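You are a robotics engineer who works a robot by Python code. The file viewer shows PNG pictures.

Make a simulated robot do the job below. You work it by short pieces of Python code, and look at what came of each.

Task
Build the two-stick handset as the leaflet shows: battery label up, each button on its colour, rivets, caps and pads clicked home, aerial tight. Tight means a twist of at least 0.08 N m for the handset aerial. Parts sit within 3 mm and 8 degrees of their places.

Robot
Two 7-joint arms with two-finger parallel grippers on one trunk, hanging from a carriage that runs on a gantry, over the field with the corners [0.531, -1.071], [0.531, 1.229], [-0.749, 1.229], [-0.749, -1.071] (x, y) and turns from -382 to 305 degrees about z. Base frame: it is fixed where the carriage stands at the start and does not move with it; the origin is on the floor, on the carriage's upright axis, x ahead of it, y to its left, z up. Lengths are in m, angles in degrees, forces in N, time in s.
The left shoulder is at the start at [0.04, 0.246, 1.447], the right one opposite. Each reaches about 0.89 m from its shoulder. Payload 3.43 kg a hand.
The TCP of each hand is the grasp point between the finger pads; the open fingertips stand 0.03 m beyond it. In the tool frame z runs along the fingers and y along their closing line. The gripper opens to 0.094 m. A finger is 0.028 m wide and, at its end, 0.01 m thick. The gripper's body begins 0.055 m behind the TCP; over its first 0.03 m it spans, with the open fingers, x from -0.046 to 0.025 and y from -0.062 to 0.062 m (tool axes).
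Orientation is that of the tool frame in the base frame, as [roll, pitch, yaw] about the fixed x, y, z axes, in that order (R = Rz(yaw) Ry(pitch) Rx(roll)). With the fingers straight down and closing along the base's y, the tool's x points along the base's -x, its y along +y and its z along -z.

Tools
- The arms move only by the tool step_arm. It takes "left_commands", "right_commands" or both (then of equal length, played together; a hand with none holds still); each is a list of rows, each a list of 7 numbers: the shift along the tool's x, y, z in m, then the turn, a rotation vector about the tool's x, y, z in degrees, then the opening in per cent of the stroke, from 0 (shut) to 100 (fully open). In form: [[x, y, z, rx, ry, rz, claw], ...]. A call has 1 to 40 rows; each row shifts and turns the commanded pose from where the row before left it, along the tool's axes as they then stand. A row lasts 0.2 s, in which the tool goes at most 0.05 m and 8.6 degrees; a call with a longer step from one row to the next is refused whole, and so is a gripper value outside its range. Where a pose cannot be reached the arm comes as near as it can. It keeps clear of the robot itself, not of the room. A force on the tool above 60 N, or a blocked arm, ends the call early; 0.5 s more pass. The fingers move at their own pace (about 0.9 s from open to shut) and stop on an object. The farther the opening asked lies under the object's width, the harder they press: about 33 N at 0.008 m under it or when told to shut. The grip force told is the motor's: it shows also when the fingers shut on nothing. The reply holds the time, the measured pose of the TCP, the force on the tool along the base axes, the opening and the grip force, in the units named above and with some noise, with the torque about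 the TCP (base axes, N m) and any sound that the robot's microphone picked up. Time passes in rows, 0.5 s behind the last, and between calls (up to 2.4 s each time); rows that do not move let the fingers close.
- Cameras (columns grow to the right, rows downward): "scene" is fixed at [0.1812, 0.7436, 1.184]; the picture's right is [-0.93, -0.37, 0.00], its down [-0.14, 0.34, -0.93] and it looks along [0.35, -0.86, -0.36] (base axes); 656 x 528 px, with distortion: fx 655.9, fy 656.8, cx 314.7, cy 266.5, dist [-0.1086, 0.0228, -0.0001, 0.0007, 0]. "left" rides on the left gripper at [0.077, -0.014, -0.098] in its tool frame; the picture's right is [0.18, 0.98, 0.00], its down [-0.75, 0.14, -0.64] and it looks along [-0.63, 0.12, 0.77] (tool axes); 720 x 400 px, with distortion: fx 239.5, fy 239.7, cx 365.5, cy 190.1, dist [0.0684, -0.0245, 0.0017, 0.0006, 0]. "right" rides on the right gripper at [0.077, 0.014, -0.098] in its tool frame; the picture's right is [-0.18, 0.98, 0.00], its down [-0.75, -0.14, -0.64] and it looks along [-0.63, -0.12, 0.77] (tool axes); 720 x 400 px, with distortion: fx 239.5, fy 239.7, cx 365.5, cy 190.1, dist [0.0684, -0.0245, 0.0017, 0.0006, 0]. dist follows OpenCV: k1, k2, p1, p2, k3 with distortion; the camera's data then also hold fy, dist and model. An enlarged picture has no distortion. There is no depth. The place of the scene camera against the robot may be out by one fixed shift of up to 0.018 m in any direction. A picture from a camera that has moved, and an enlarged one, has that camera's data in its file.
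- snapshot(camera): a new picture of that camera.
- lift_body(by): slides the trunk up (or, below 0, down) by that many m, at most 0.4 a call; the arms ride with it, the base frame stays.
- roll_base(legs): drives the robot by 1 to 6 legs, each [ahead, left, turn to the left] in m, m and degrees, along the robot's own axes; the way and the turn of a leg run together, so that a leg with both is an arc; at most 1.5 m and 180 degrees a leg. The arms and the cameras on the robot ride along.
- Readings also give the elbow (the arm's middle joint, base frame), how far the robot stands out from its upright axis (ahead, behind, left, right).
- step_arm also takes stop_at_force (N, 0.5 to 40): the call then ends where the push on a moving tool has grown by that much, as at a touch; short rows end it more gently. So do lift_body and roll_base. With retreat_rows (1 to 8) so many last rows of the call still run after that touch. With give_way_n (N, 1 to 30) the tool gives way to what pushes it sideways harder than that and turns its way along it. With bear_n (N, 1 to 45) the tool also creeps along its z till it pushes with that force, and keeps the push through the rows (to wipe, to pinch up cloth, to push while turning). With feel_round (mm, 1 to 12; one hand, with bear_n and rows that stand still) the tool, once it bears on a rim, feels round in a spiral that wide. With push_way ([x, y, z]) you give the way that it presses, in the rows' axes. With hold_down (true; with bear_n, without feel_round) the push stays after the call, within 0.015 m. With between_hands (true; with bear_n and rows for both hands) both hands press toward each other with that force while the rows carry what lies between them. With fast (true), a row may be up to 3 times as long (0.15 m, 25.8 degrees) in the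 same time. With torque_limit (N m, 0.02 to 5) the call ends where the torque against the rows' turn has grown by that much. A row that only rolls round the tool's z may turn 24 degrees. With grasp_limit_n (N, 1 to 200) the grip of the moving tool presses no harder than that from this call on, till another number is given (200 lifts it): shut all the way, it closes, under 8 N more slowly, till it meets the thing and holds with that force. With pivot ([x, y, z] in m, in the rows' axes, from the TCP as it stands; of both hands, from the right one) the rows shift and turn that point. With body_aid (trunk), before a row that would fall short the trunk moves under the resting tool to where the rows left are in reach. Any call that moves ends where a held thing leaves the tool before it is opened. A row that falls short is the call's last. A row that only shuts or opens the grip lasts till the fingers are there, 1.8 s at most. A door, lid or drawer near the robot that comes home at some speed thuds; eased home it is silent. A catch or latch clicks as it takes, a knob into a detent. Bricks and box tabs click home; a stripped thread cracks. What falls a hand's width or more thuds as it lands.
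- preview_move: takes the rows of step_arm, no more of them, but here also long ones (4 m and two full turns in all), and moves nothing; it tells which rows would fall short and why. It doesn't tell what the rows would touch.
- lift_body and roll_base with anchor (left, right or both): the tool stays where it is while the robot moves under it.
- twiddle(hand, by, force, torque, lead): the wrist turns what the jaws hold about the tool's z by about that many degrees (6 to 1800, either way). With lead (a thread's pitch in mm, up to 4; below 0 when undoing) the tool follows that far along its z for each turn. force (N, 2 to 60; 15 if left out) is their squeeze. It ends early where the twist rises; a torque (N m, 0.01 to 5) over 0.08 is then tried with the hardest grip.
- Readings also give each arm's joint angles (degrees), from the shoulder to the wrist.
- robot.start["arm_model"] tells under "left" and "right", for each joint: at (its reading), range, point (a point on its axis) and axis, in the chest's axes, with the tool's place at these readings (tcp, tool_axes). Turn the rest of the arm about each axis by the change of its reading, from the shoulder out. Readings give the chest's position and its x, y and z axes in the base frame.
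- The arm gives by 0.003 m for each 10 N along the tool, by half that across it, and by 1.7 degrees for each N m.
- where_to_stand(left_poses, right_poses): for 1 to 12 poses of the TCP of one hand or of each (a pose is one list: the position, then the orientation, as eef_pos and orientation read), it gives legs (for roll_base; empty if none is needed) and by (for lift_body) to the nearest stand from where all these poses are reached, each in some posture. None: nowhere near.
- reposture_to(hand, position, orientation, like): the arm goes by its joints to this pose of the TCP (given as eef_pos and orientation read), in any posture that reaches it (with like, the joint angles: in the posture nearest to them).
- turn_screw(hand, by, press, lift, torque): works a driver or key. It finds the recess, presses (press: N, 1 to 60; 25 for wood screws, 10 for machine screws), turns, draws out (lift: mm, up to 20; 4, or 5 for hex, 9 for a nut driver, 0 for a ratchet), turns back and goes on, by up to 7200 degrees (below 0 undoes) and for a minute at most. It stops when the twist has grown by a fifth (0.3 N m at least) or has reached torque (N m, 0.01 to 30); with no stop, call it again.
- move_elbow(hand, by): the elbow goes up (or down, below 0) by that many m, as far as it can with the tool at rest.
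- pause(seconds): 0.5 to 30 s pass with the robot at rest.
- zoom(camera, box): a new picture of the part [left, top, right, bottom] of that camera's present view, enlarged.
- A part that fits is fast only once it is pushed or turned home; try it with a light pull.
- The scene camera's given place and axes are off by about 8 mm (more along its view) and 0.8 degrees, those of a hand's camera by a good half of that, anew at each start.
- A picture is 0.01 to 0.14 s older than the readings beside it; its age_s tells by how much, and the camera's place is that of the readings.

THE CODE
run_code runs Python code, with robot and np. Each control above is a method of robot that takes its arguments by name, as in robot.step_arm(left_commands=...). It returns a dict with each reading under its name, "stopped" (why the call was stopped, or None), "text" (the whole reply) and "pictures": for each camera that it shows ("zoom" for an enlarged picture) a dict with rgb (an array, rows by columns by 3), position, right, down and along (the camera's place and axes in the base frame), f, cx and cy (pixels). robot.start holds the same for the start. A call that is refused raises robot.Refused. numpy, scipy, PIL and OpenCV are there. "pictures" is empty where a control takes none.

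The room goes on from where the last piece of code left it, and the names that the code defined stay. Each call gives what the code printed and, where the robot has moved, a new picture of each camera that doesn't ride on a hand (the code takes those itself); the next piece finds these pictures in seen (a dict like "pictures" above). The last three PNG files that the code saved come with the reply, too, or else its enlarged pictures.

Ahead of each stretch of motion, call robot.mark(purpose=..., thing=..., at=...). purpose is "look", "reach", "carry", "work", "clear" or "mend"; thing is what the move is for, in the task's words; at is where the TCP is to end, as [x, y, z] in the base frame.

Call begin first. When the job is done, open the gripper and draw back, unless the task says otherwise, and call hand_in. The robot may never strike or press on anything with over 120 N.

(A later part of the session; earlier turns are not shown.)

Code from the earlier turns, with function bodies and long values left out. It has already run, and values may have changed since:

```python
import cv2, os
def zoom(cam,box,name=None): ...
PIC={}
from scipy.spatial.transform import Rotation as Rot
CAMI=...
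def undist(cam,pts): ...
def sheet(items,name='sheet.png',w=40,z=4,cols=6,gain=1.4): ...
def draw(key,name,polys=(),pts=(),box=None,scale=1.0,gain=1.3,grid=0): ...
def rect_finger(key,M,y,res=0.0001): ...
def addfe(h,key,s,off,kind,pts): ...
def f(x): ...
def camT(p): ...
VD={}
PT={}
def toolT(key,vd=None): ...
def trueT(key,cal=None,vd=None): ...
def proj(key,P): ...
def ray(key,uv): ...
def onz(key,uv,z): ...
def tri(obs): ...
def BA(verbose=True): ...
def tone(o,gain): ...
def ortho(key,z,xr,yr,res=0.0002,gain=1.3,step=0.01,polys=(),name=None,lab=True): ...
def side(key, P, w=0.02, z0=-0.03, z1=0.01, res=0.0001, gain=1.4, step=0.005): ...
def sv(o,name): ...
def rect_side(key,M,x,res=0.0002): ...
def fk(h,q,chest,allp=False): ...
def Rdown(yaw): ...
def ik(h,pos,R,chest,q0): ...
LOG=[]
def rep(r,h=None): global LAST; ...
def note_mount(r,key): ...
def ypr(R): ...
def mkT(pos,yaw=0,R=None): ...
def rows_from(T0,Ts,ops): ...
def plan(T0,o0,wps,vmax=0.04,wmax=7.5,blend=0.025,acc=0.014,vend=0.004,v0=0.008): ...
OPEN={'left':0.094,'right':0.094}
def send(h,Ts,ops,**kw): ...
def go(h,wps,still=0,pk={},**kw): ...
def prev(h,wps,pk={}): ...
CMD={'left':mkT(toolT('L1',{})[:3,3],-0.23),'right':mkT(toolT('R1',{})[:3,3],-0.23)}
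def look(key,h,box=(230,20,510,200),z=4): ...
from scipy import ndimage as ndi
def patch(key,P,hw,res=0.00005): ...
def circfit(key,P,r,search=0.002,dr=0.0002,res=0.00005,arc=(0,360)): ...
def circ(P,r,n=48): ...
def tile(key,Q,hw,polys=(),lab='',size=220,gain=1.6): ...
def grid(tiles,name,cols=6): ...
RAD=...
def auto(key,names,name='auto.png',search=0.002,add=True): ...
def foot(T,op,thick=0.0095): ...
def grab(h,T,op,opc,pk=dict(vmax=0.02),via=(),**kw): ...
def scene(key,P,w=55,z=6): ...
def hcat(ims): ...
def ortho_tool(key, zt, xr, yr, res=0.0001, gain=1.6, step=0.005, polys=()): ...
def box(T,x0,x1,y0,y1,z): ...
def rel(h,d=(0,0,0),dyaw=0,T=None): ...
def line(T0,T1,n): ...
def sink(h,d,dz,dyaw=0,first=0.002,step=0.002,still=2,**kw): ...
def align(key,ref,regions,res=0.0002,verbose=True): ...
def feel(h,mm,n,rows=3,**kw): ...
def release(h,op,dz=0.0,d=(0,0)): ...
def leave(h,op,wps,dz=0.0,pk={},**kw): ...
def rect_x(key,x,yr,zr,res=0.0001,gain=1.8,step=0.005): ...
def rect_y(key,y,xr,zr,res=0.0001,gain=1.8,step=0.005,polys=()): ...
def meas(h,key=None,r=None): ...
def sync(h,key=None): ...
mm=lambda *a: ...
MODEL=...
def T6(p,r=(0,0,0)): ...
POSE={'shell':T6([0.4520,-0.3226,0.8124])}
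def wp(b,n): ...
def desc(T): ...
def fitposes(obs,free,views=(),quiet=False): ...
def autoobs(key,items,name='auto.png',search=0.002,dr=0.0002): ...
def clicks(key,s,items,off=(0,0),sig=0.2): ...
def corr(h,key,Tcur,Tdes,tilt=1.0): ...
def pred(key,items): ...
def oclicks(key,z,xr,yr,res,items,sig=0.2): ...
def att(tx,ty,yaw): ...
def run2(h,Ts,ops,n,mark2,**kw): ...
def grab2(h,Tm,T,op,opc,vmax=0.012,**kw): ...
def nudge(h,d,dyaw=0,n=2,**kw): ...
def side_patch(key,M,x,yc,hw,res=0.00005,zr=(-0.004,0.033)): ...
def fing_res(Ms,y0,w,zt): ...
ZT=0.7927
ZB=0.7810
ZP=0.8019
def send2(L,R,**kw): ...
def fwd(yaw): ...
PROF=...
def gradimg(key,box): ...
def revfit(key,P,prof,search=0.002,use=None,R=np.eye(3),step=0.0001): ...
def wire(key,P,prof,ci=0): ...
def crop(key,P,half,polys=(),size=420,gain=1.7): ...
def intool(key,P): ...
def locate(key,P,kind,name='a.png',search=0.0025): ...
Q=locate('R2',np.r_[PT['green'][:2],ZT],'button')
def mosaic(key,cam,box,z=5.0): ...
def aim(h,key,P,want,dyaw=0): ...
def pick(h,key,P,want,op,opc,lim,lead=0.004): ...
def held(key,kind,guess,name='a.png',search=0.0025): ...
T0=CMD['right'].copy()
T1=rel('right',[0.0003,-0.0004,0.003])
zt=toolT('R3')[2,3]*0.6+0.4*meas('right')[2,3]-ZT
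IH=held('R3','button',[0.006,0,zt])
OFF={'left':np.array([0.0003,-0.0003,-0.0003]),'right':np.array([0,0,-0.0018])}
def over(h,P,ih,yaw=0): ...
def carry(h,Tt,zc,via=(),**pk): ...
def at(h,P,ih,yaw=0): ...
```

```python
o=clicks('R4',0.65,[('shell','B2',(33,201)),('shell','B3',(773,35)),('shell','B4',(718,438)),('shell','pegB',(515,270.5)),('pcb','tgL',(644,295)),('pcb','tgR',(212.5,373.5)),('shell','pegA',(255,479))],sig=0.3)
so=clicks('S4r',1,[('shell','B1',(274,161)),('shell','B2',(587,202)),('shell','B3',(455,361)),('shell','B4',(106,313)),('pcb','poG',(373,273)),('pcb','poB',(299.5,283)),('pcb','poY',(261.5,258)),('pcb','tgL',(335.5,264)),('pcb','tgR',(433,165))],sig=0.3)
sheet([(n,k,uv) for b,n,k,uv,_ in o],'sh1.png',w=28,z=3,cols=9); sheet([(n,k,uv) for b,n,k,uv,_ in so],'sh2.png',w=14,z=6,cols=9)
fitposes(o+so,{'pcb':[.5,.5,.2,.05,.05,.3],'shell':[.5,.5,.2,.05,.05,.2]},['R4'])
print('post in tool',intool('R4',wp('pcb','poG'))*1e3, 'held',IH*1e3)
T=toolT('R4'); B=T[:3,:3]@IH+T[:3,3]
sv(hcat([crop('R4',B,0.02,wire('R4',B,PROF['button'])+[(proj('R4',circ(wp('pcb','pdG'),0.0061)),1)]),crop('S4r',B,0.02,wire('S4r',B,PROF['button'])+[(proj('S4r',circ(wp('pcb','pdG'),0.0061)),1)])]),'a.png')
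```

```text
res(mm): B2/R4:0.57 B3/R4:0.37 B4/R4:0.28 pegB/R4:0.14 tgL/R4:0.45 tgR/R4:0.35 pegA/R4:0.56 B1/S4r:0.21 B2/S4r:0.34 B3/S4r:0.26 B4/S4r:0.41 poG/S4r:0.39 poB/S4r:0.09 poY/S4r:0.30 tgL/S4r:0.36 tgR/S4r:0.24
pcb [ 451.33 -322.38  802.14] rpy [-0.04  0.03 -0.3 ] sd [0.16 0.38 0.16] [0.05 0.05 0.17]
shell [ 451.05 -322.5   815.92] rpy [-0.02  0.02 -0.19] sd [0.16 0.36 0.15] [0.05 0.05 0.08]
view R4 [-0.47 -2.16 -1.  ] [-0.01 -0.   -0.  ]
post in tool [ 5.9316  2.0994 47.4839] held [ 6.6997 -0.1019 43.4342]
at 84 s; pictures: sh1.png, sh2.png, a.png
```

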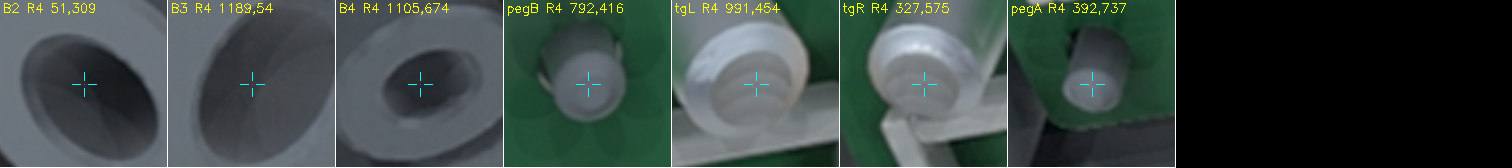

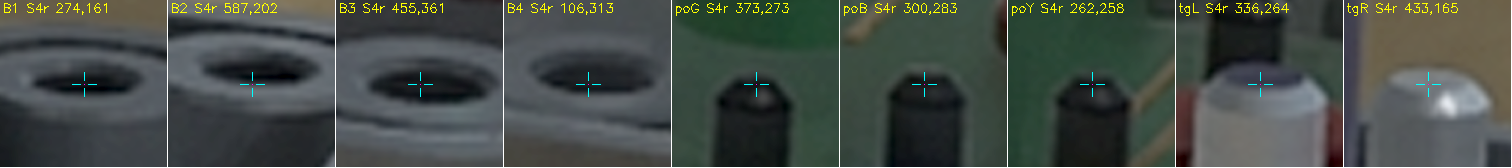

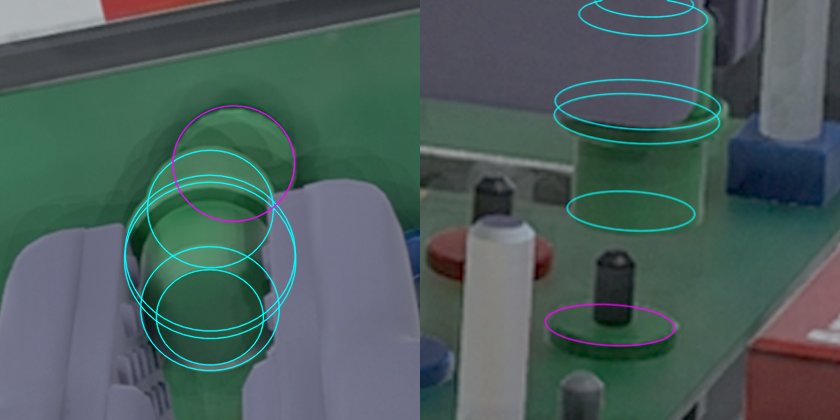

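```python
def edge1d(key,P,r,z0,z1,search=0.004,dr=0.0003,res=0.00005):
    P=np.array(P,float); o_=trueT(key)[:3,3]; d=P-o_; d[2]=0; d/=np.linalg.norm(d); e=np.array([d[1],-d[0],0])
    a=np.arange(-r-search-0.001,r+search+0.001,res); zs=np.arange(z0,z1,0.0002); A,Z=np.meshgrid(a,zs)
    uv=proj(key,P+A.ravel()[:,None]*e+Z.ravel()[:,None]*np.array([0,0,1])).astype(np.float32).reshape(*A.shape,2)
    im=np.sqrt(cv2.remap(PIC[key]['rgb'].astype(np.float32),uv[...,0],uv[...,1],cv2.INTER_CUBIC).clip(0)+4)
    g=np.linalg.norm(np.gradient(ndi.gaussian_filter1d(im,3,axis=1),axis=1),axis=2); g=np.sqrt(np.median(g,0))
    best=(-1,)
    for rr in np.arange(r-dr,r+dr+1e-9,res):
        c=np.arange(-search,search,res/2); s=np.interp(c-rr,a,g)*np.interp(c+rr,a,g); i=s.argmax()
        if s[i]>best[0]: best=(s[i],c[i],rr)
    return best[1],best[2],e
def sidefig(key,P,marks,w=0.014,z0=-0.012,z1=0.018):
    o=side(key,P,w,z0,z1,res=(z1-z0)/420,gain=1.9,step=0.005); res=(z1-z0)/420
    for c,r,a,b in marks:
        for s in (-1,1):
            X=int(round((c+s*r+w)/res)); o[int((z1-b)/res):int((z1-a)/res):2,X]=(255,0,255)
    return o
def gap_button(kr,ks,n,ih):
    T=toolT(kr); pad=wp('pcb','pd'+n); post=wp('pcb','po'+n)
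    Q=revfit(kr,pad,[(0.0061,0.0),(0.0061,-0.0015),(0.0061,0),(0.0061,0)],0.003,use=[0]); t=intool(kr,Q)
    B=T[:3,:3]@ih+T[:3,3]; B=revfit(kr,B,PROF['button'],0.001); h_=B[2]-post[2]
    d=Q-B
    c0,r0,e=edge1d(ks,post,0.0018,-0.005,-0.0025,0.0015); c1,r1,_=edge1d(ks,post,0.006,h_+0.0005,h_+0.004,0.004)
    dx=((c0-c1)-d[1]*e[1])/e[0]
    print(f'hand: dx {d[0]*1e3:.2f} dy {d[1]*1e3:.2f} height {h_*1e3:.1f} in tool {(intool(kr,B)*1e3).round(1)}; scene dx {dx*1e3:.2f} (post {c0*1e3:.2f} r{r0*1e3:.2f}, button {c1*1e3:.2f} r{r1*1e3:.2f})')
    sv(hcat([crop(kr,B,0.02,wire(kr,B,PROF['button'])[:1]+wire(kr,B,PROF['button'])[-1:]+[(proj(kr,circ(Q,0.0061)),1)]),sidefig(ks,post,[(c0,r0,-0.005,-0.0025),(c1,r1,h_+0.0005,h_+0.004)])]),'a.png')
    return np.array([dx,d[1],h_])
g=gap_button('R4','S4r','G',IH)
```

```text
hand: dx 1.17 dy 2.19 height 4.1 in tool [ 6.8 -0.1 43.4]; scene dx 1.09 (post 0.20 r1.85, button 1.80 r6.25)
at 84 s; pictures: a.png
```

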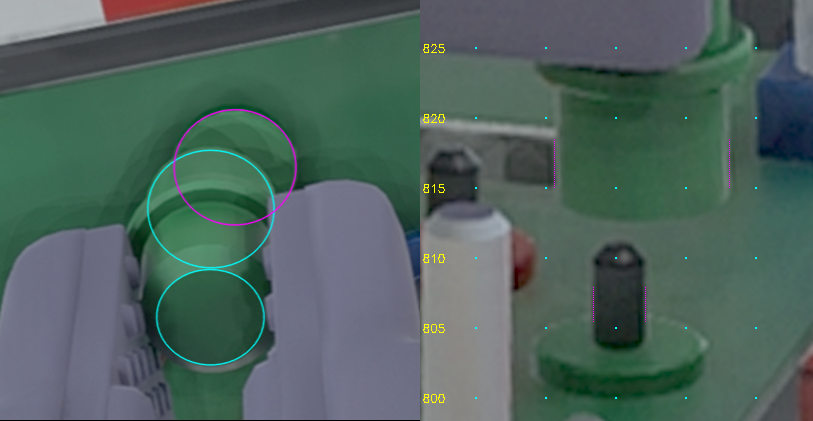

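```python
RBIAS=np.array([-0.0005,-0.002,-0.0008,0,0,0])
_look=look
def look(key,h,box=(230,20,510,200),z=4):
    mosaic(key,h,box,z); PIC[key]['opening']=LAST[h+'_opening']; note_mount(LAST,key)
    VD[key]=RBIAS.copy() if h=='right' else np.zeros(6)
    T=toolT(key); print(key,'tool',T[:3,3],ypr(T[:3,:3]).round(2),'minus cmd',((T[:3,3]-CMD[h][:3,3])*1e3).round(1))
def rep(r,h=None):
    LOG.append(r)
    global LAST; LAST=r
    print('t',r.get('t'),'stopped:',(r['stopped'] or '')[:90])
    for h in ([h] if h else ['left','right']): print(' ',h,r[h+'_eef_pos'],r[h+'_orientation'],'F',r.get(h+'_mean force',r[h+'_contact_force']),'M',r[h+'_moment'],'open',r[h+'_opening'],'grip',r[h+'_gripper_force'])
    known=('t','stopped','text','pictures','trunk travel left (down, up)','robot x, y, heading','stands out','chest position','chest axes')
    ex={k:v for k,v in r.items() if k not in known and not k.startswith('stopped in') and 'joints allow' not in k and not any(k==hh+'_'+s for hh in ('left','right') for s in ('eef_pos','orientation','contact_force','moment','opening','gripper_force','joint angles','elbow','mean force'))}
    if ex: print('  extra',ex)
r=nudge('right',[0.001,0.002,-0.0025])
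look('R5','right',(300,70,430,170),5); scene('S5r',[0.46,-0.322,0.81],w=55)
g=gap_button('R5','S5r','G',IH)
```

```text
t 84.9 stopped: 
  right [0.454, -0.3212, 0.8545] [-179.9, -0.2, 179.7] F [-0.1, 0.5, 0.6] M [-0.04, 0.01, 0.0] open 0.0113 grip 12.6
  rows 3 cmd [ 0.4534 -0.3209  0.8559] [-0.  0.  0.]
R5 tool [ 0.4534 -0.3225  0.8541] [ 0.01  0.13 -0.15] minus cmd [ 0.  -1.5 -1.8]
hand: dx 0.38 dy 0.01 height 0.3 in tool [ 6.8 -0.1 43.4]; scene dx 0.62 (post 0.20 r1.85, button 0.80 r5.80)
at 85 s; pictures: scene, a.png
```

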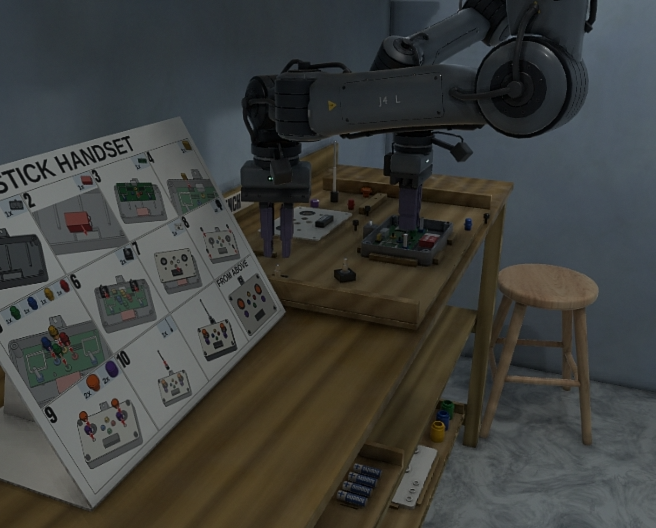

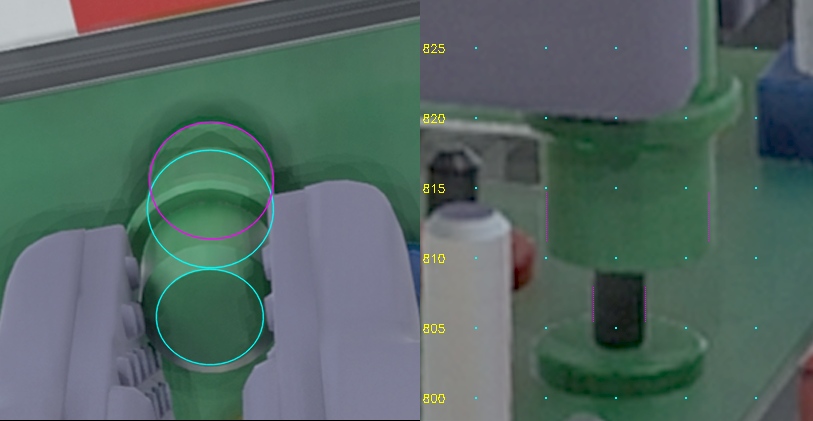

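```python
r=sink('right',(0.0004,0.0),0.0098,0,first=0.0005,step=0.0016,stop_at_force=4)
look('R6','right',(300,70,430,170),5); scene('S6r',[0.46,-0.322,0.81],w=55)
def chk(kr,ks,P,half=0.02,z0=-0.012,z1=0.018):
    sv(hcat([crop(kr,np.array(P)+[0,0,0.005],half),sidefig(ks,P,[],z0=z0,z1=z1)]),'a.png')
chk('R6','S6r',wp('pcb','poG'))
```

```text
t 86.9 stopped: stopped in row 7 (right hand): the force on the tool changed by as much as was asked; the 
  right [0.4538, -0.3232, 0.8481] [-179.9, -0.2, 179.7] F [-0.5, -0.3, 0.3] M [-0.01, 0.01, -0.03] open 0.0113 grip 14.2
  rows 9 cmd [ 0.4538 -0.3209  0.8461] [-0.  0.  0.]
R6 tool [ 0.4535 -0.323   0.8471] [-0.04  0.13 -0.16] minus cmd [-0.3 -2.   1. ]
at 87 s; pictures: scene, a.png
```

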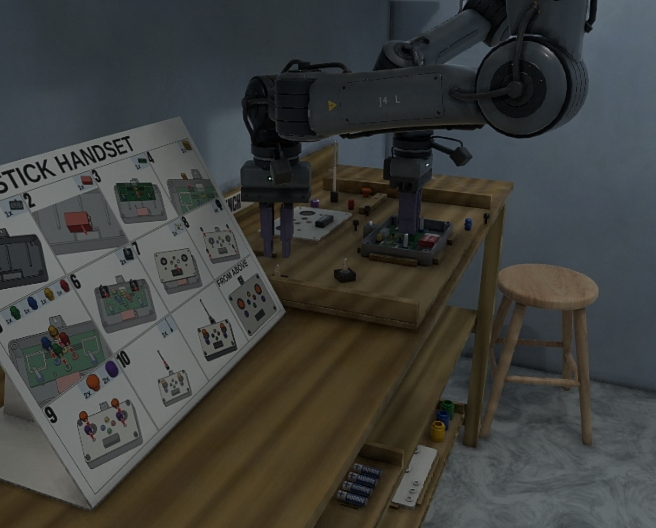

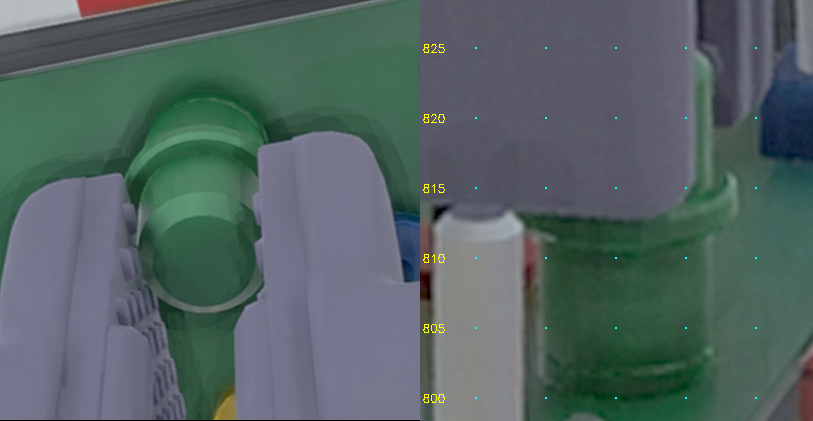

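```python
OFF['right']=np.array([0,-0.0017,-0.0012])
def afterstop(h,key): CMD[h][2,3]=toolT(key)[2,3]*0.6+0.4*(meas(h)[2,3]+(RBIAS[2] if h=='right' else 0))-(-0.0008 if h=='right' else 0)
def letgo(h,thing,op,up=0.024,dz=0.0):
    c=CMD[h][:3,3]; robot.mark(purpose='clear',thing=thing,at=[round(float(v),4) for v in c+[0,0,up]])
    Ts,ops=[rel(h,[0,0,dz])],[op]
    if dz: Ts,ops=Ts*2,[OPEN[h],op]
    T1,o1=plan(Ts[-1],op,[(rel(h,[0,0,up]),op)],v0=0.005,vend=0.012)
    return send(h,Ts+T1,ops+o1)
def reach(h,thing,P,want,yaw,op,zc,lift,via=(),**pk):
    robot.mark(purpose='reach',thing=thing,at=at(h,P,want,yaw))
    Tt=over(h,np.array(P)+[0,0,lift],want,yaw); a=CMD[h].copy(); a[2,3]=max(zc,a[2,3]+0.001); b=Tt.copy(); b[2,3]=max(zc,Tt[2,3]+0.001)
    wps=[(a,OPEN[h])]+[(v,op) for v in via]+[(b,op),(Tt,op)]
    Ts,ops=plan(CMD[h],OPEN[h],wps,**dict(dict(blend=0.016,v0=0.012),**pk))
    pv=robot.preview_move(**{h+'_commands':rows_from(CMD[h],Ts,ops)})['text']
    if 'every row is in reach' not in pv: print(pv); raise Exception('not in reach')
    return send(h,Ts,ops)
afterstop('right','R6')
letgo('right','green button',0.019)
W=mm(6,0,43.5); P=np.r_[PT['blue'][:2],ZT]
reach('right','blue button',P,W,0,0.020,0.88,0.018)
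look('R7','right',(300,60,430,160),5)
Q=locate('R7',P,'button')
```

```text
t 88.6 stopped: 
  right [0.4553, -0.323, 0.8701] [-179.9, -0.2, 179.7] F [-0.2, 0.1, 0.4] M [0.02, -0.04, 0.0] open 0.0192 grip 0.1
  rows 4 cmd [ 0.4538 -0.3209  0.8725] [-0.  0.  0.]
t 90.4 stopped: 
  right [0.3801, -0.4546, 0.8532] [180.0, -0.3, 179.8] F [0.2, 0.1, -0.1] M [0.03, 0.0, 0.02] open 0.0192 grip 0.1
  rows 8 cmd [ 0.3793 -0.4541  0.8554] [-0.  0.  0.]
R7 tool [ 0.3805 -0.4565  0.8531] [-0.07  0.2  -0.12] minus cmd [ 1.2 -2.4 -2.3]
found [ 0.3733 -0.4559  0.7927] shift [ 0.  -0.1  0. ] in tool [ 6.99  0.64 60.37]
at 90 s; pictures: scene, a.png
```

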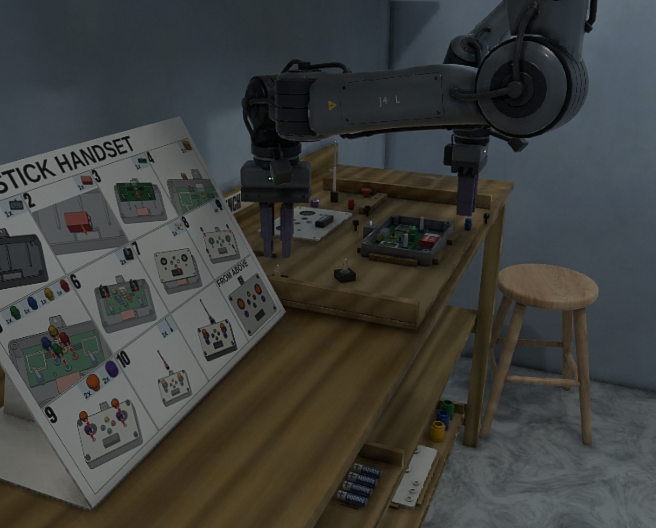

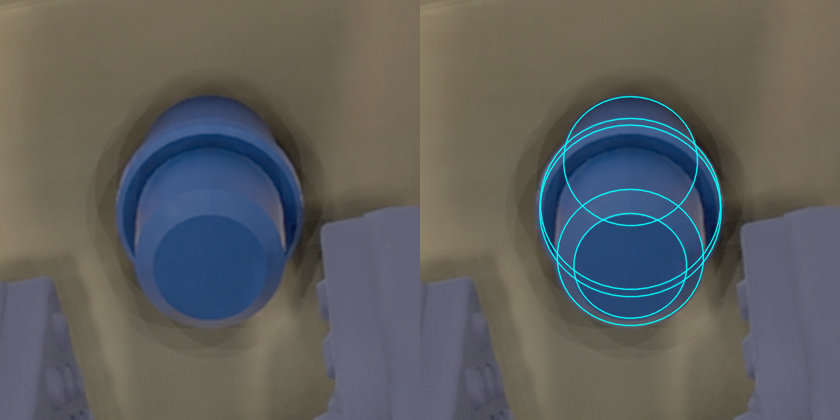

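```python
def take(h,key,Q,want,op,lim,kind,zfloor,k2,wrange,box=(300,70,430,190)):
    pick(h,key,Q,want,op,0.0,lim)
    look(k2,h,box,6)
    zt=toolT(k2)[2,3]*0.6+0.4*(meas(h)[2,3]+(RBIAS[2] if h=='right' else 0))-zfloor
    ih=held(k2,kind,[want[0],0,zt],name='h.png')
    w=LAST[h+'_opening']
    if not wrange[0]<w<wrange[1]: raise Exception(f'grip reads {w}')
    return ih
IH=take('right','R7',Q,mm(6.5,0,44),0.020,15,'button',ZT,'R8',(0.0105,0.0125))
robot.mark(purpose='carry',thing='blue button',at=at('right',wp('pcb','pdB'),IH))
r=carry('right',over('right',wp('pcb','poB')+[0,0,0.003],IH),0.888)
look('R9','right',(300,70,430,170),5); scene('S9r',[0.46,-0.322,0.81],w=55)
g=gap_button('R9','S9r','B',IH)
```

```text
move [ -0.54   0.62 -16.37]
t 92.3 stopped: 
  right [0.3802, -0.4546, 0.8358] [180.0, -0.3, 179.9] F [0.09, 0.01, -0.14] M [0.02, 0.05, -0.01] open 0.0112 grip 14.0
  rows 6 cmd [ 0.3788 -0.4535  0.839 ] [-0.  0.  0.]
R8 tool [ 0.3787 -0.4562  0.8377] [ 0.06  0.09 -0.18] minus cmd [-0.1 -2.8 -1.4]
found [ 0.3725 -0.4563  0.7933] shift [ 0.4 -0.1  0. ] in tool [ 6.1  -0.1  44.41]
t 94.8 stopped: 
  right [0.4703, -0.3053, 0.8578] [180.0, -0.3, 179.9] F [0.5, -0.7, -0.2] M [-0.01, 0.02, 0.0] open 0.0112 grip 14.0
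  rows 10 cmd [ 0.4695 -0.3036  0.859 ] [-0.  0.  0.]
R9 tool [ 0.468  -0.3062  0.8565] [-0.07  0.26 -0.08] minus cmd [-1.5 -2.6 -2.6]
hand: dx -0.41 dy 0.33 height 1.7 in tool [ 6.1  0.  44.4]; scene dx 0.58 (post 0.70 r1.80, button 1.35 r6.30)
at 95 s; pictures: scene, h.png, a.png
```

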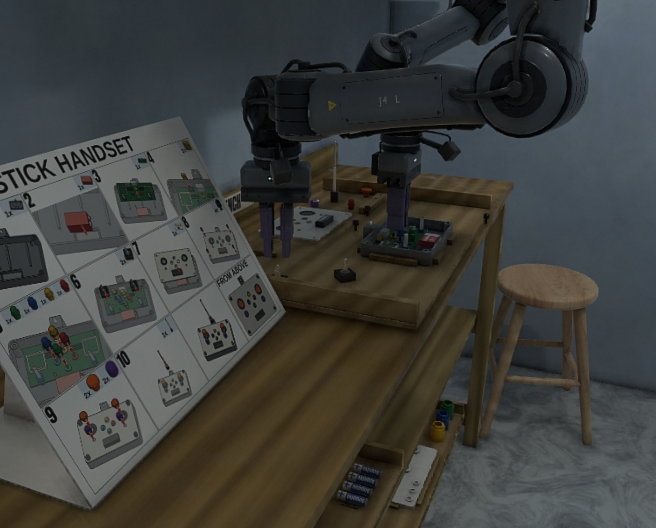

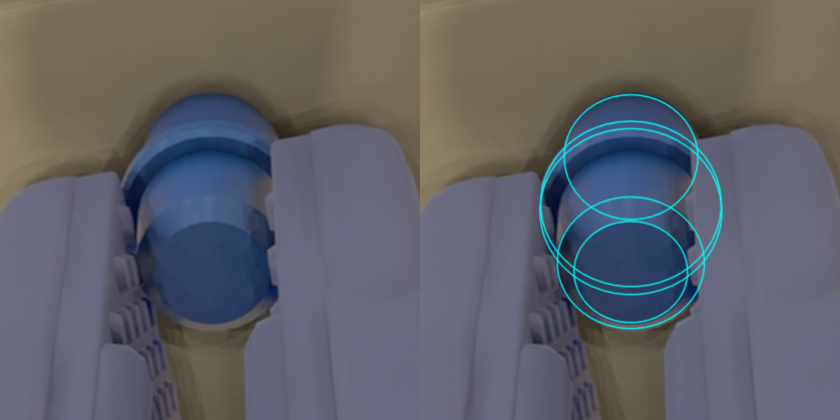

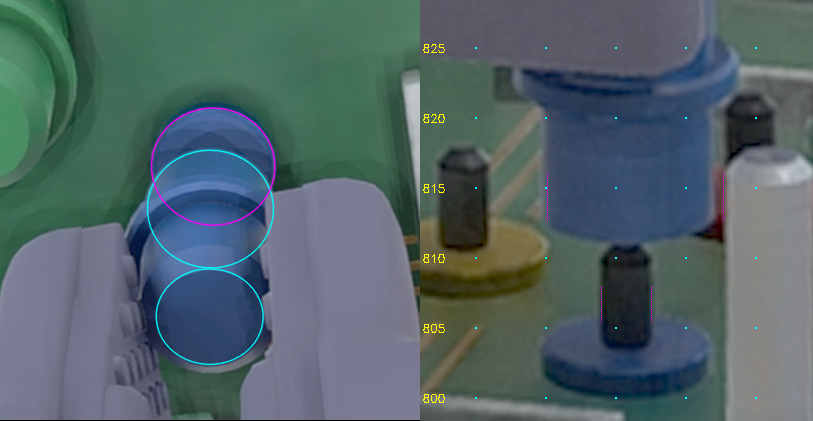

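```python
r=sink('right',(0.0,0.0002),0.012,0,first=0.002,step=0.0018,stop_at_force=4)
look('R10','right',(300,70,430,170),5); scene('S10r',[0.46,-0.322,0.81],w=55)
chk('R10','S10r',wp('pcb','poB')); print('underside over pad',(toolT('R10')[2,3]-IH[2]-ZP-0.0015)*1e3)
```

```text
t 96.8 stopped: stopped in row 7 (right hand): the force on the tool changed by as much as was asked; the 
  right [0.4699, -0.3061, 0.8482] [180.0, -0.3, 179.9] F [-0.2, 0.2, 0.9] M [0.01, 0.01, 0.02] open 0.0112 grip 14.1
  rows 9 cmd [ 0.4695 -0.3034  0.847 ] [-0.  0.  0.]
R10 tool [ 0.4693 -0.3069  0.849 ] [ 0.04  0.27 -0.12] minus cmd [-0.2 -3.5  2. ]
underside over pad 1.2138437676599292
at 97 s; pictures: scene, a.png
```

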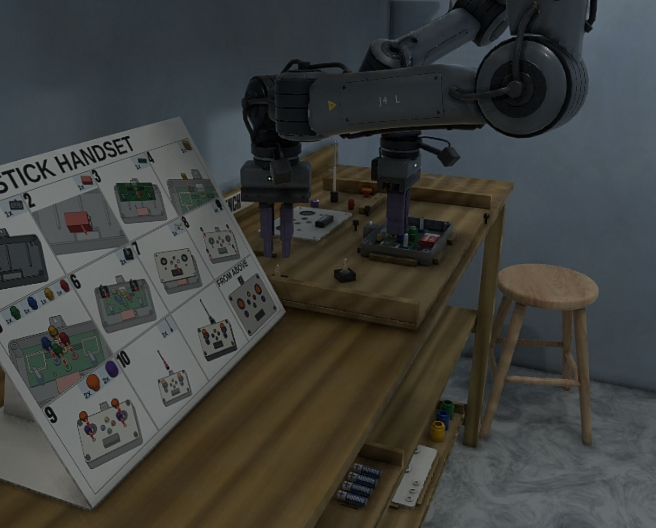

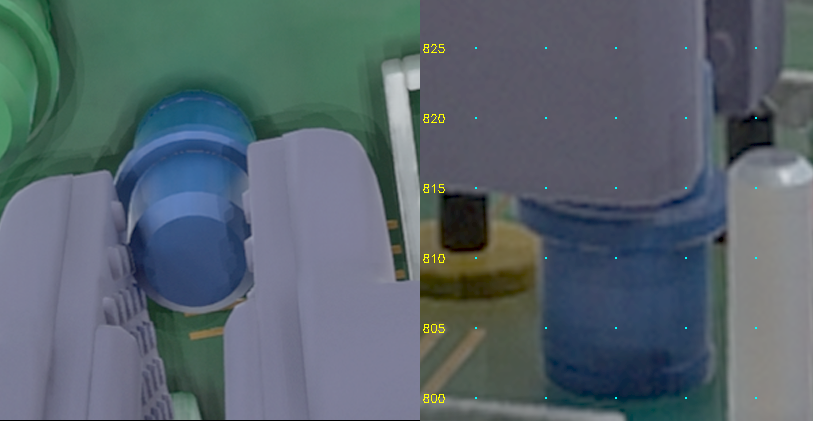

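```python
OFF['right']=np.array([0,-0.0024,-0.0018])
afterstop('right','R10')
letgo('right','blue button',0.019)
P=np.r_[PT['red'][:2],ZT]
reach('right','red button',P,mm(6,0,44),-37,0.019,0.885,0.018)
look('R11','right',(300,60,430,160),5)
Q=locate('R11',P,'button')
```

```text
t 98.1 stopped: 
  right [0.4708, -0.3046, 0.8709] [179.9, -0.2, 179.9] F [0.6, -0.6, 0.8] M [0.04, 0.01, 0.02] open 0.0192 grip 0.0
  rows 4 cmd [ 0.4695 -0.3034  0.8737] [-0.  0.  0.]
t 100.6 stopped: 
  right [0.6253, -0.4942, 0.8553] [-179.9, -0.2, 143.1] F [0.3, -0.3, 0.3] M [0.0, 0.02, 0.0] open 0.0192 grip 0.1
  rows 11 cmd [ 0.6259 -0.4922  0.8565] [ -0.   0. -37.]
R11 tool [ 0.6256 -0.4954  0.8549] [  0.03   0.13 -36.95] minus cmd [-0.3 -3.2 -1.6]
found [ 0.622  -0.492   0.7927] shift [ 0.9 -1.   0. ] in tool [ 4.79  0.65 62.26]
at 101 s; pictures: scene, a.png
```

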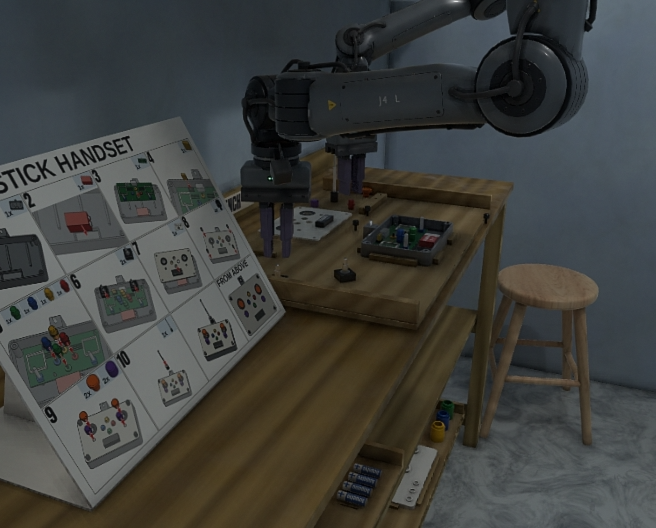

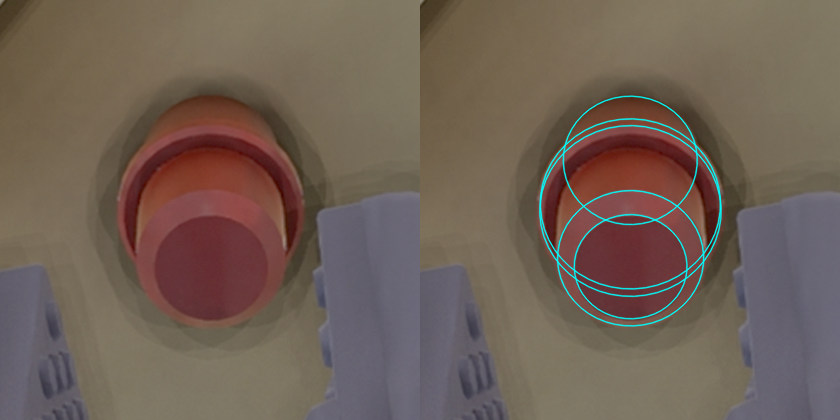

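```python
IH=take('right','R11',Q,mm(6,0,44),0.019,15,'button',ZT,'R12',(0.0105,0.0125))
robot.mark(purpose='carry',thing='red button',at=at('right',wp('pcb','pdR'),IH))
r=carry('right',over('right',wp('pcb','poR')+[0,0,0.003],IH),0.890,blend=0.014)
look('R13','right',(300,70,430,170),5); scene('S13r',[0.46,-0.322,0.81],w=55)
g=gap_button('R13','S13r','R',IH)
```

```text
move [  1.31  -0.2  -18.26]
t 102.8 stopped: 
  right [0.628, -0.4927, 0.8367] [-179.9, -0.2, 143.1] F [0.08, -0.34, 0.22] M [0.0, -0.02, -0.03] open 0.0113 grip 15.1
  rows 6 cmd [ 0.6272 -0.4924  0.8382] [ -0.   0. -37.]
R12 tool [ 0.6273 -0.4946  0.8355] [  0.01   0.14 -36.84] minus cmd [ 0.1 -2.1 -2.8]
found [ 0.6222 -0.4908  0.792 ] shift [-0.2  0.2  0. ] in tool [ 6.28  0.04 43.46]
t 105.6 stopped: 
  right [0.4708, -0.3389, 0.8568] [-179.8, 0.0, -180.0] F [0.3, 0.2, -0.5] M [0.01, 0.03, 0.01] open 0.0113 grip 15.1
  rows 12 cmd [ 0.4695 -0.3371  0.8587] [-0.  0.  0.]
R13 tool [ 0.4697 -0.3402  0.8586] [-0.21  0.01  0.01] minus cmd [ 0.2 -3.2 -0.1]
hand: dx -0.56 dy -0.69 height 4.7 in tool [ 6.4  0.1 43.5]; scene dx -1.32 (post 0.70 r1.85, button -0.75 r5.80)
at 106 s; pictures: scene, h.png, a.png
```

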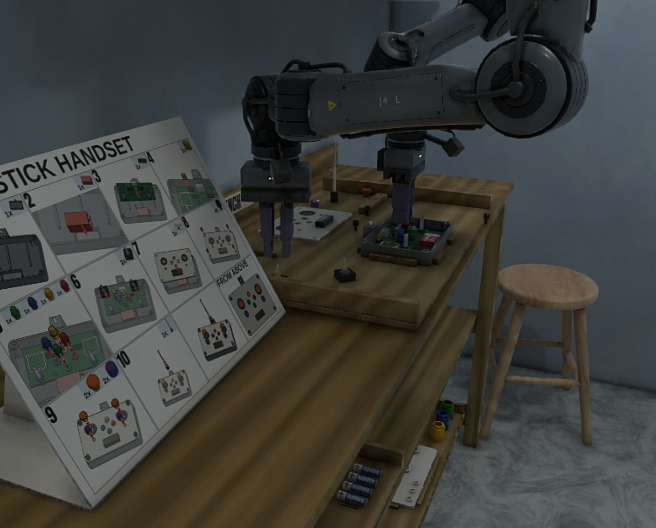

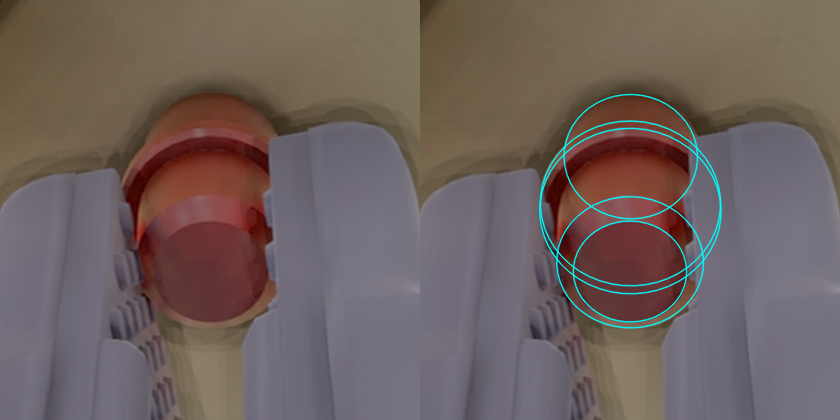

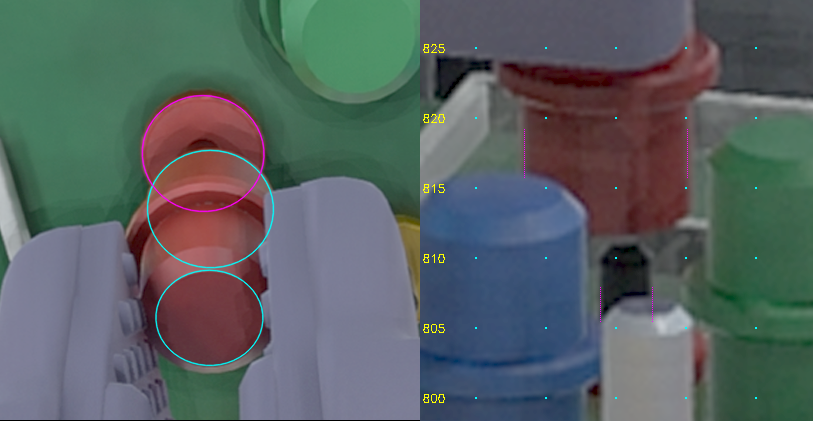

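```python
r=sink('right',(-0.0010,-0.0006),0.0125,0,first=0.0012,step=0.0018,stop_at_force=4)
look('R14','right',(300,70,430,170),5); scene('S14r',[0.46,-0.322,0.81],w=55)
chk('R14','S14r',wp('pcb','poR')); print('underside over pad',(toolT('R14')[2,3]-IH[2]-ZP-0.0015)*1e3)
```

```text
t 107.6 stopped: stopped in row 8 (right hand): the force on the tool changed by as much as was asked; the 
  right [0.4692, -0.3406, 0.8471] [-179.9, 0.0, 179.9] F [-0.2, -1.0, 0.1] M [-0.01, -0.01, 0.01] open 0.0113 grip 14.8
  rows 10 cmd [ 0.4685 -0.3377  0.8462] [-0.  0.  0.]
R14 tool [ 0.4688 -0.3402  0.8488] [-0.06  0.05  0.04] minus cmd [ 0.3 -2.6  2.6]
underside over pad 1.9866508751424385
at 108 s; pictures: scene, a.png
```

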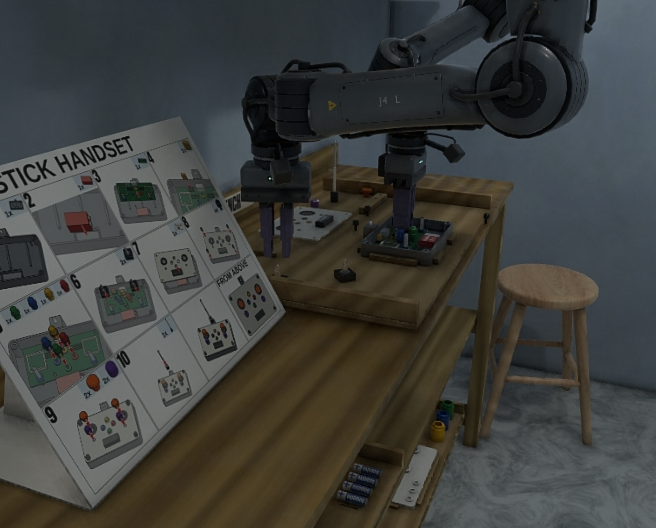

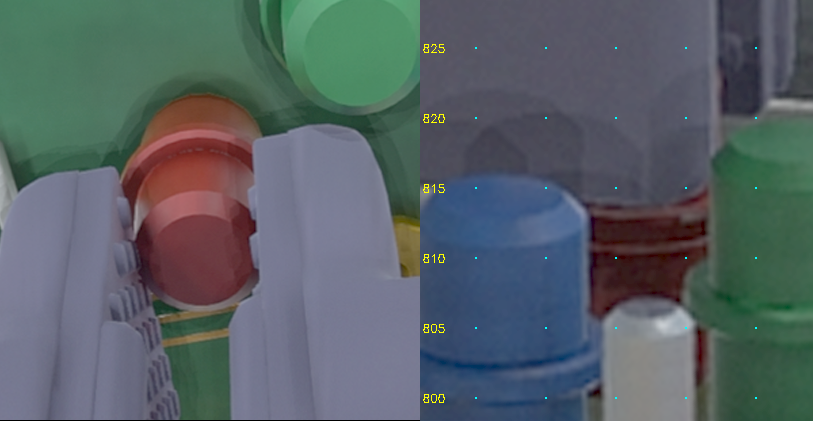

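```python
afterstop('right','R14')
letgo('right','red button',0.018)
P=np.r_[PT['yellow'][:2],ZB]
reach('right','yellow button',P,mm(6,0,44),0,0.019,0.882,0.018)
look('R15','right',(300,60,430,160),5)
Q=locate('R15',P,'button')
```

```text
t 109.1 stopped: 
  right [0.4696, -0.339, 0.8724] [-179.9, 0.0, 179.9] F [0.4, -0.3, 0.0] M [0.02, -0.03, -0.02] open 0.018 grip 0.1
  rows 4 cmd [ 0.4685 -0.3377  0.8731] [-0.  0.  0.]
t 112.0 stopped: 
  right [0.5703, -0.6656, 0.8448] [-179.9, 0.0, 179.9] F [0.0, 0.0, -0.1] M [0.0, -0.01, 0.03] open 0.018 grip 0.1
  rows 13 cmd [ 0.5695 -0.6638  0.8448] [-0.  0.  0.]
R15 tool [ 0.5692 -0.6668  0.844 ] [-0.12  0.05 -0.1 ] minus cmd [-0.3 -3.  -0.8]
found [ 0.5633 -0.6662  0.781 ] shift [-0.2  0.   0. ] in tool [ 5.84  0.74 62.96]
at 112 s; pictures: scene, a.png
```

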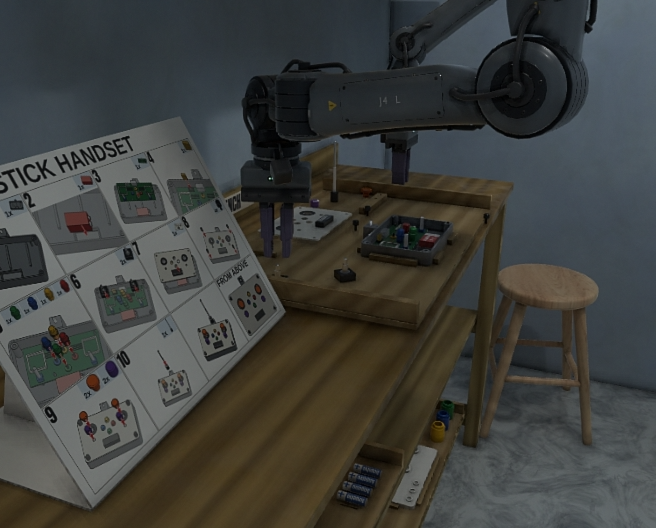

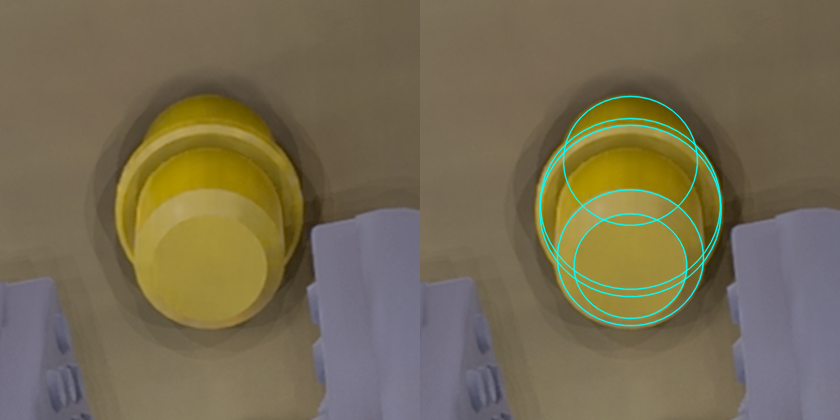

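```python
IH=take('right','R15',Q,mm(6,0,44),0.018,15,'button',ZB,'R16',(0.0105,0.0125))
os.remove('h.png')
robot.mark(purpose='carry',thing='yellow button',at=at('right',wp('pcb','pdY'),IH))
r=carry('right',over('right',wp('pcb','poY')+[-0.0005,0,0.003],IH),0.890,blend=0.014)
look('R17','right',(300,70,430,170),5); scene('S17r',[0.46,-0.322,0.81],w=55)
g=gap_button('R17','S17r','Y',IH)
```

```text
move [  0.14   0.7  -18.96]
t 114.0 stopped: 
  right [0.5695, -0.6645, 0.8238] [-179.9, 0.0, -180.0] F [-0.06, 0.14, 0.0] M [-0.01, -0.02, -0.01] open 0.0109 grip 15.0
  rows 6 cmd [ 0.5696 -0.6631  0.8258] [-0.  0.  0.]
R16 tool [ 0.569  -0.6654  0.8259] [-0.09  0.08 -0.02] minus cmd [-0.7 -2.2  0.1]
found [ 0.5631 -0.6654  0.7817] shift [0.2 0.  0. ] in tool [ 5.8   0.   44.27]
t 117.4 stopped: 
  right [0.4867, -0.321, 0.8581] [-179.8, -0.1, -180.0] F [0.8, 0.7, -0.5] M [-0.02, 0.0, 0.01] open 0.0109 grip 14.4
  rows 15 cmd [ 0.4856 -0.3201  0.8595] [-0.  0.  0.]
R17 tool [ 0.4864 -0.3222  0.8587] [-0.21  0.08  0.01] minus cmd [ 0.7 -2.1 -0.8]
hand: dx -0.07 dy -1.42 height 4.1 in tool [ 5.9  0.1 44.3]; scene dx -0.94 (post 0.80 r1.80, button -0.50 r6.30)
at 117 s; pictures: scene, a.png
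```

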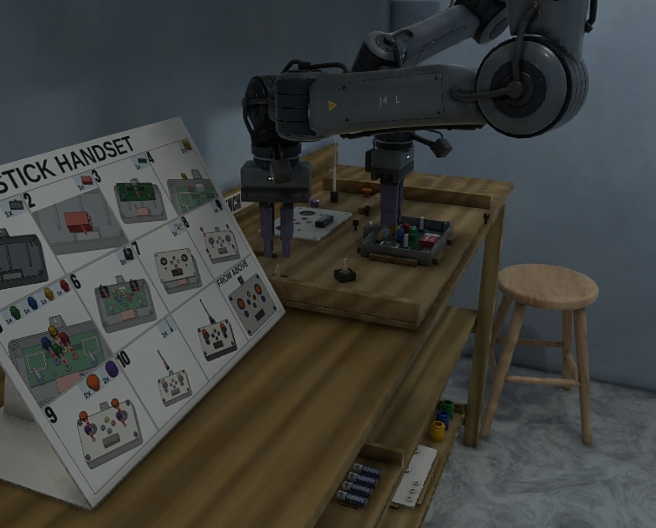

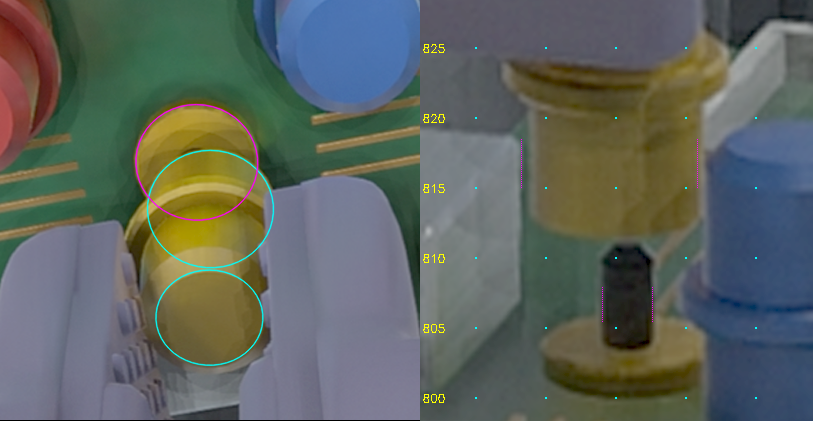

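```python
r=sink('right',(-0.0005,-0.0013),0.0123,0,first=0.001,step=0.0018,stop_at_force=4)
look('R18','right',(300,70,430,170),5); scene('S18r',[0.46,-0.322,0.81],w=55)
chk('R18','S18r',wp('pcb','poY')); print('underside over pad',(toolT('R18')[2,3]-IH[2]-ZP-0.0015)*1e3)
look('L30','left',(280,40,460,190),5)
P=PT['stB']; ortho('L30',ZT+0.0115,(P[0]-0.025,P[0]+0.025),(P[1]-0.025,P[1]+0.025),0.0001,gain=2,step=0.005,name='b.png'); None
```

```text
t 119.7 stopped: stopped in row 9 (right hand): the force on the tool changed by as much as was asked; the 
  right [0.4862, -0.3227, 0.8482] [-179.9, 0.0, -180.0] F [-0.2, -0.8, 0.1] M [0.0, 0.01, -0.04] open 0.0111 grip 14.6
  rows 10 cmd [ 0.4851 -0.3214  0.8472] [-0.  0.  0.]
R18 tool [ 0.486  -0.322   0.8484] [-0.1  -0.    0.02] minus cmd [ 0.9 -0.6  1.2]
underside over pad 0.7605715202449472
L30 tool [ 0.579  -0.0644  0.8715] [  0.3    0.05 -69.86] minus cmd [-1.   1.1 -0.5]
at 120 s; pictures: scene, a.png, b.png
```

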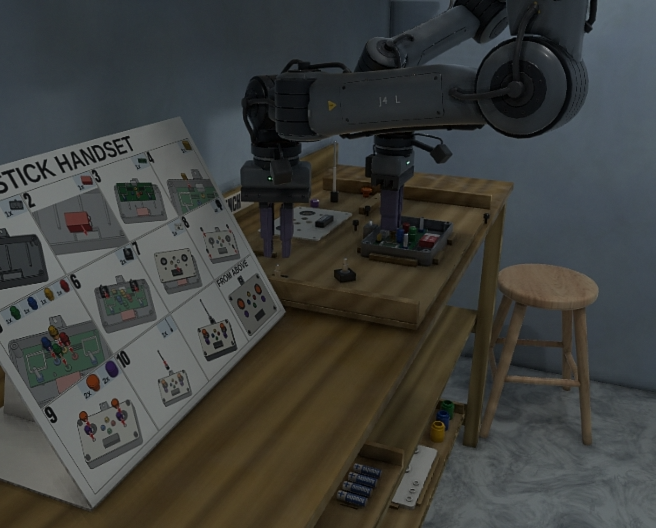

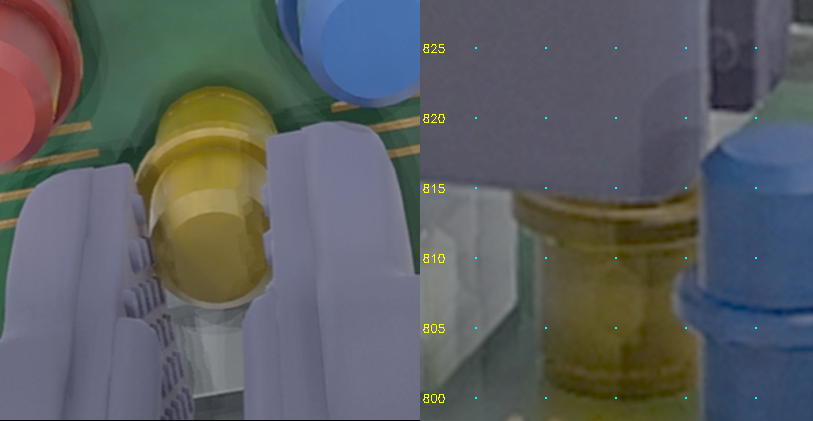

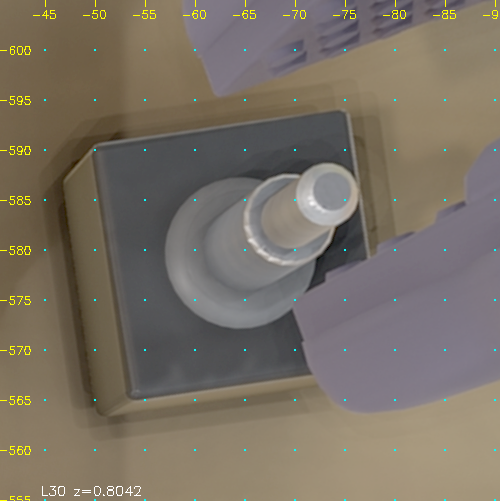

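```python
afterstop('right','R18')
letgo('right','yellow button',0.018)
look('R19','right',(200,0,560,220),4)
QB=np.array([0.5795,-0.0644,ZT])
T=aim('left','L30',QB,mm(4,0,45.5)); Tm=T.copy(); Tm[2,3]=CMD['left'][2,3]-0.006
robot.mark(purpose='reach',thing='stick module',at=[round(float(v),4) for v in T[:3,3]])
Tl,ol=plan(CMD['left'],0.016,[(Tm,0.016),(T,0.016)],vmax=0.008,blend=0.004,vend=0.003,v0=0.004)
c=CMD['right'][:3,3]
R=plan(CMD['right'],0.018,[(mkT([c[0],c[1],0.895]),0.018),(mkT([0.46,-0.56,0.91]),0.03)],v0=0.012,blend=0.016)
n=max(len(Tl),len(R[0])); Tl=Tl+[Tl[-1]]*(n-len(Tl)+2); ol=[0.016]*(len(Tl)-1)+[0.0]
r=send2((Tl,ol),R,grasp_limit_n=20)
look('L31','left',(280,40,460,190),5)
sv(hcat([draw('R19',None,gain=1.6,scale=0.55),ortho_tool('L31',toolT('L31')[2,3]-ZT-0.0115,(-0.02,0.03),(-0.025,0.025),0.0001,gain=2)]),'a.png')
```

```text
t 121.2 stopped: 
  right [0.4863, -0.3238, 0.8712] [-179.9, 0.0, -180.0] F [0.8, 0.0, -0.6] M [0.01, 0.0, 0.0] open 0.0179 grip 0.0
  rows 4 cmd [ 0.4851 -0.3214  0.8733] [-0.  0.  0.]
R19 tool [ 0.486  -0.3239  0.8732] [-0.11  0.04  0.08] minus cmd [ 0.8 -2.5 -0.2]
move [  1.93  -4.04 -33.34]
every row is in reach
t 124.6 stopped: 
  left [0.5813, -0.0688, 0.8368] [-180.0, -0.4, 110.2] F [0.01, 0.03, 0.15] M [-0.01, -0.01, 0.0] open 0.0072 grip 28.1
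  right [0.4611, -0.5586, 0.9096] [-179.9, 0.1, -180.0] F [-0.13, 0.2, 0.04] M [0.02, 0.02, -0.02] open 0.03 grip 0.0
L31 tool [ 0.5808 -0.0698  0.8376] [  0.32   0.02 -69.97] minus cmd [-1.1 -0.3 -1.1]
at 125 s; pictures: scene, a.png
```

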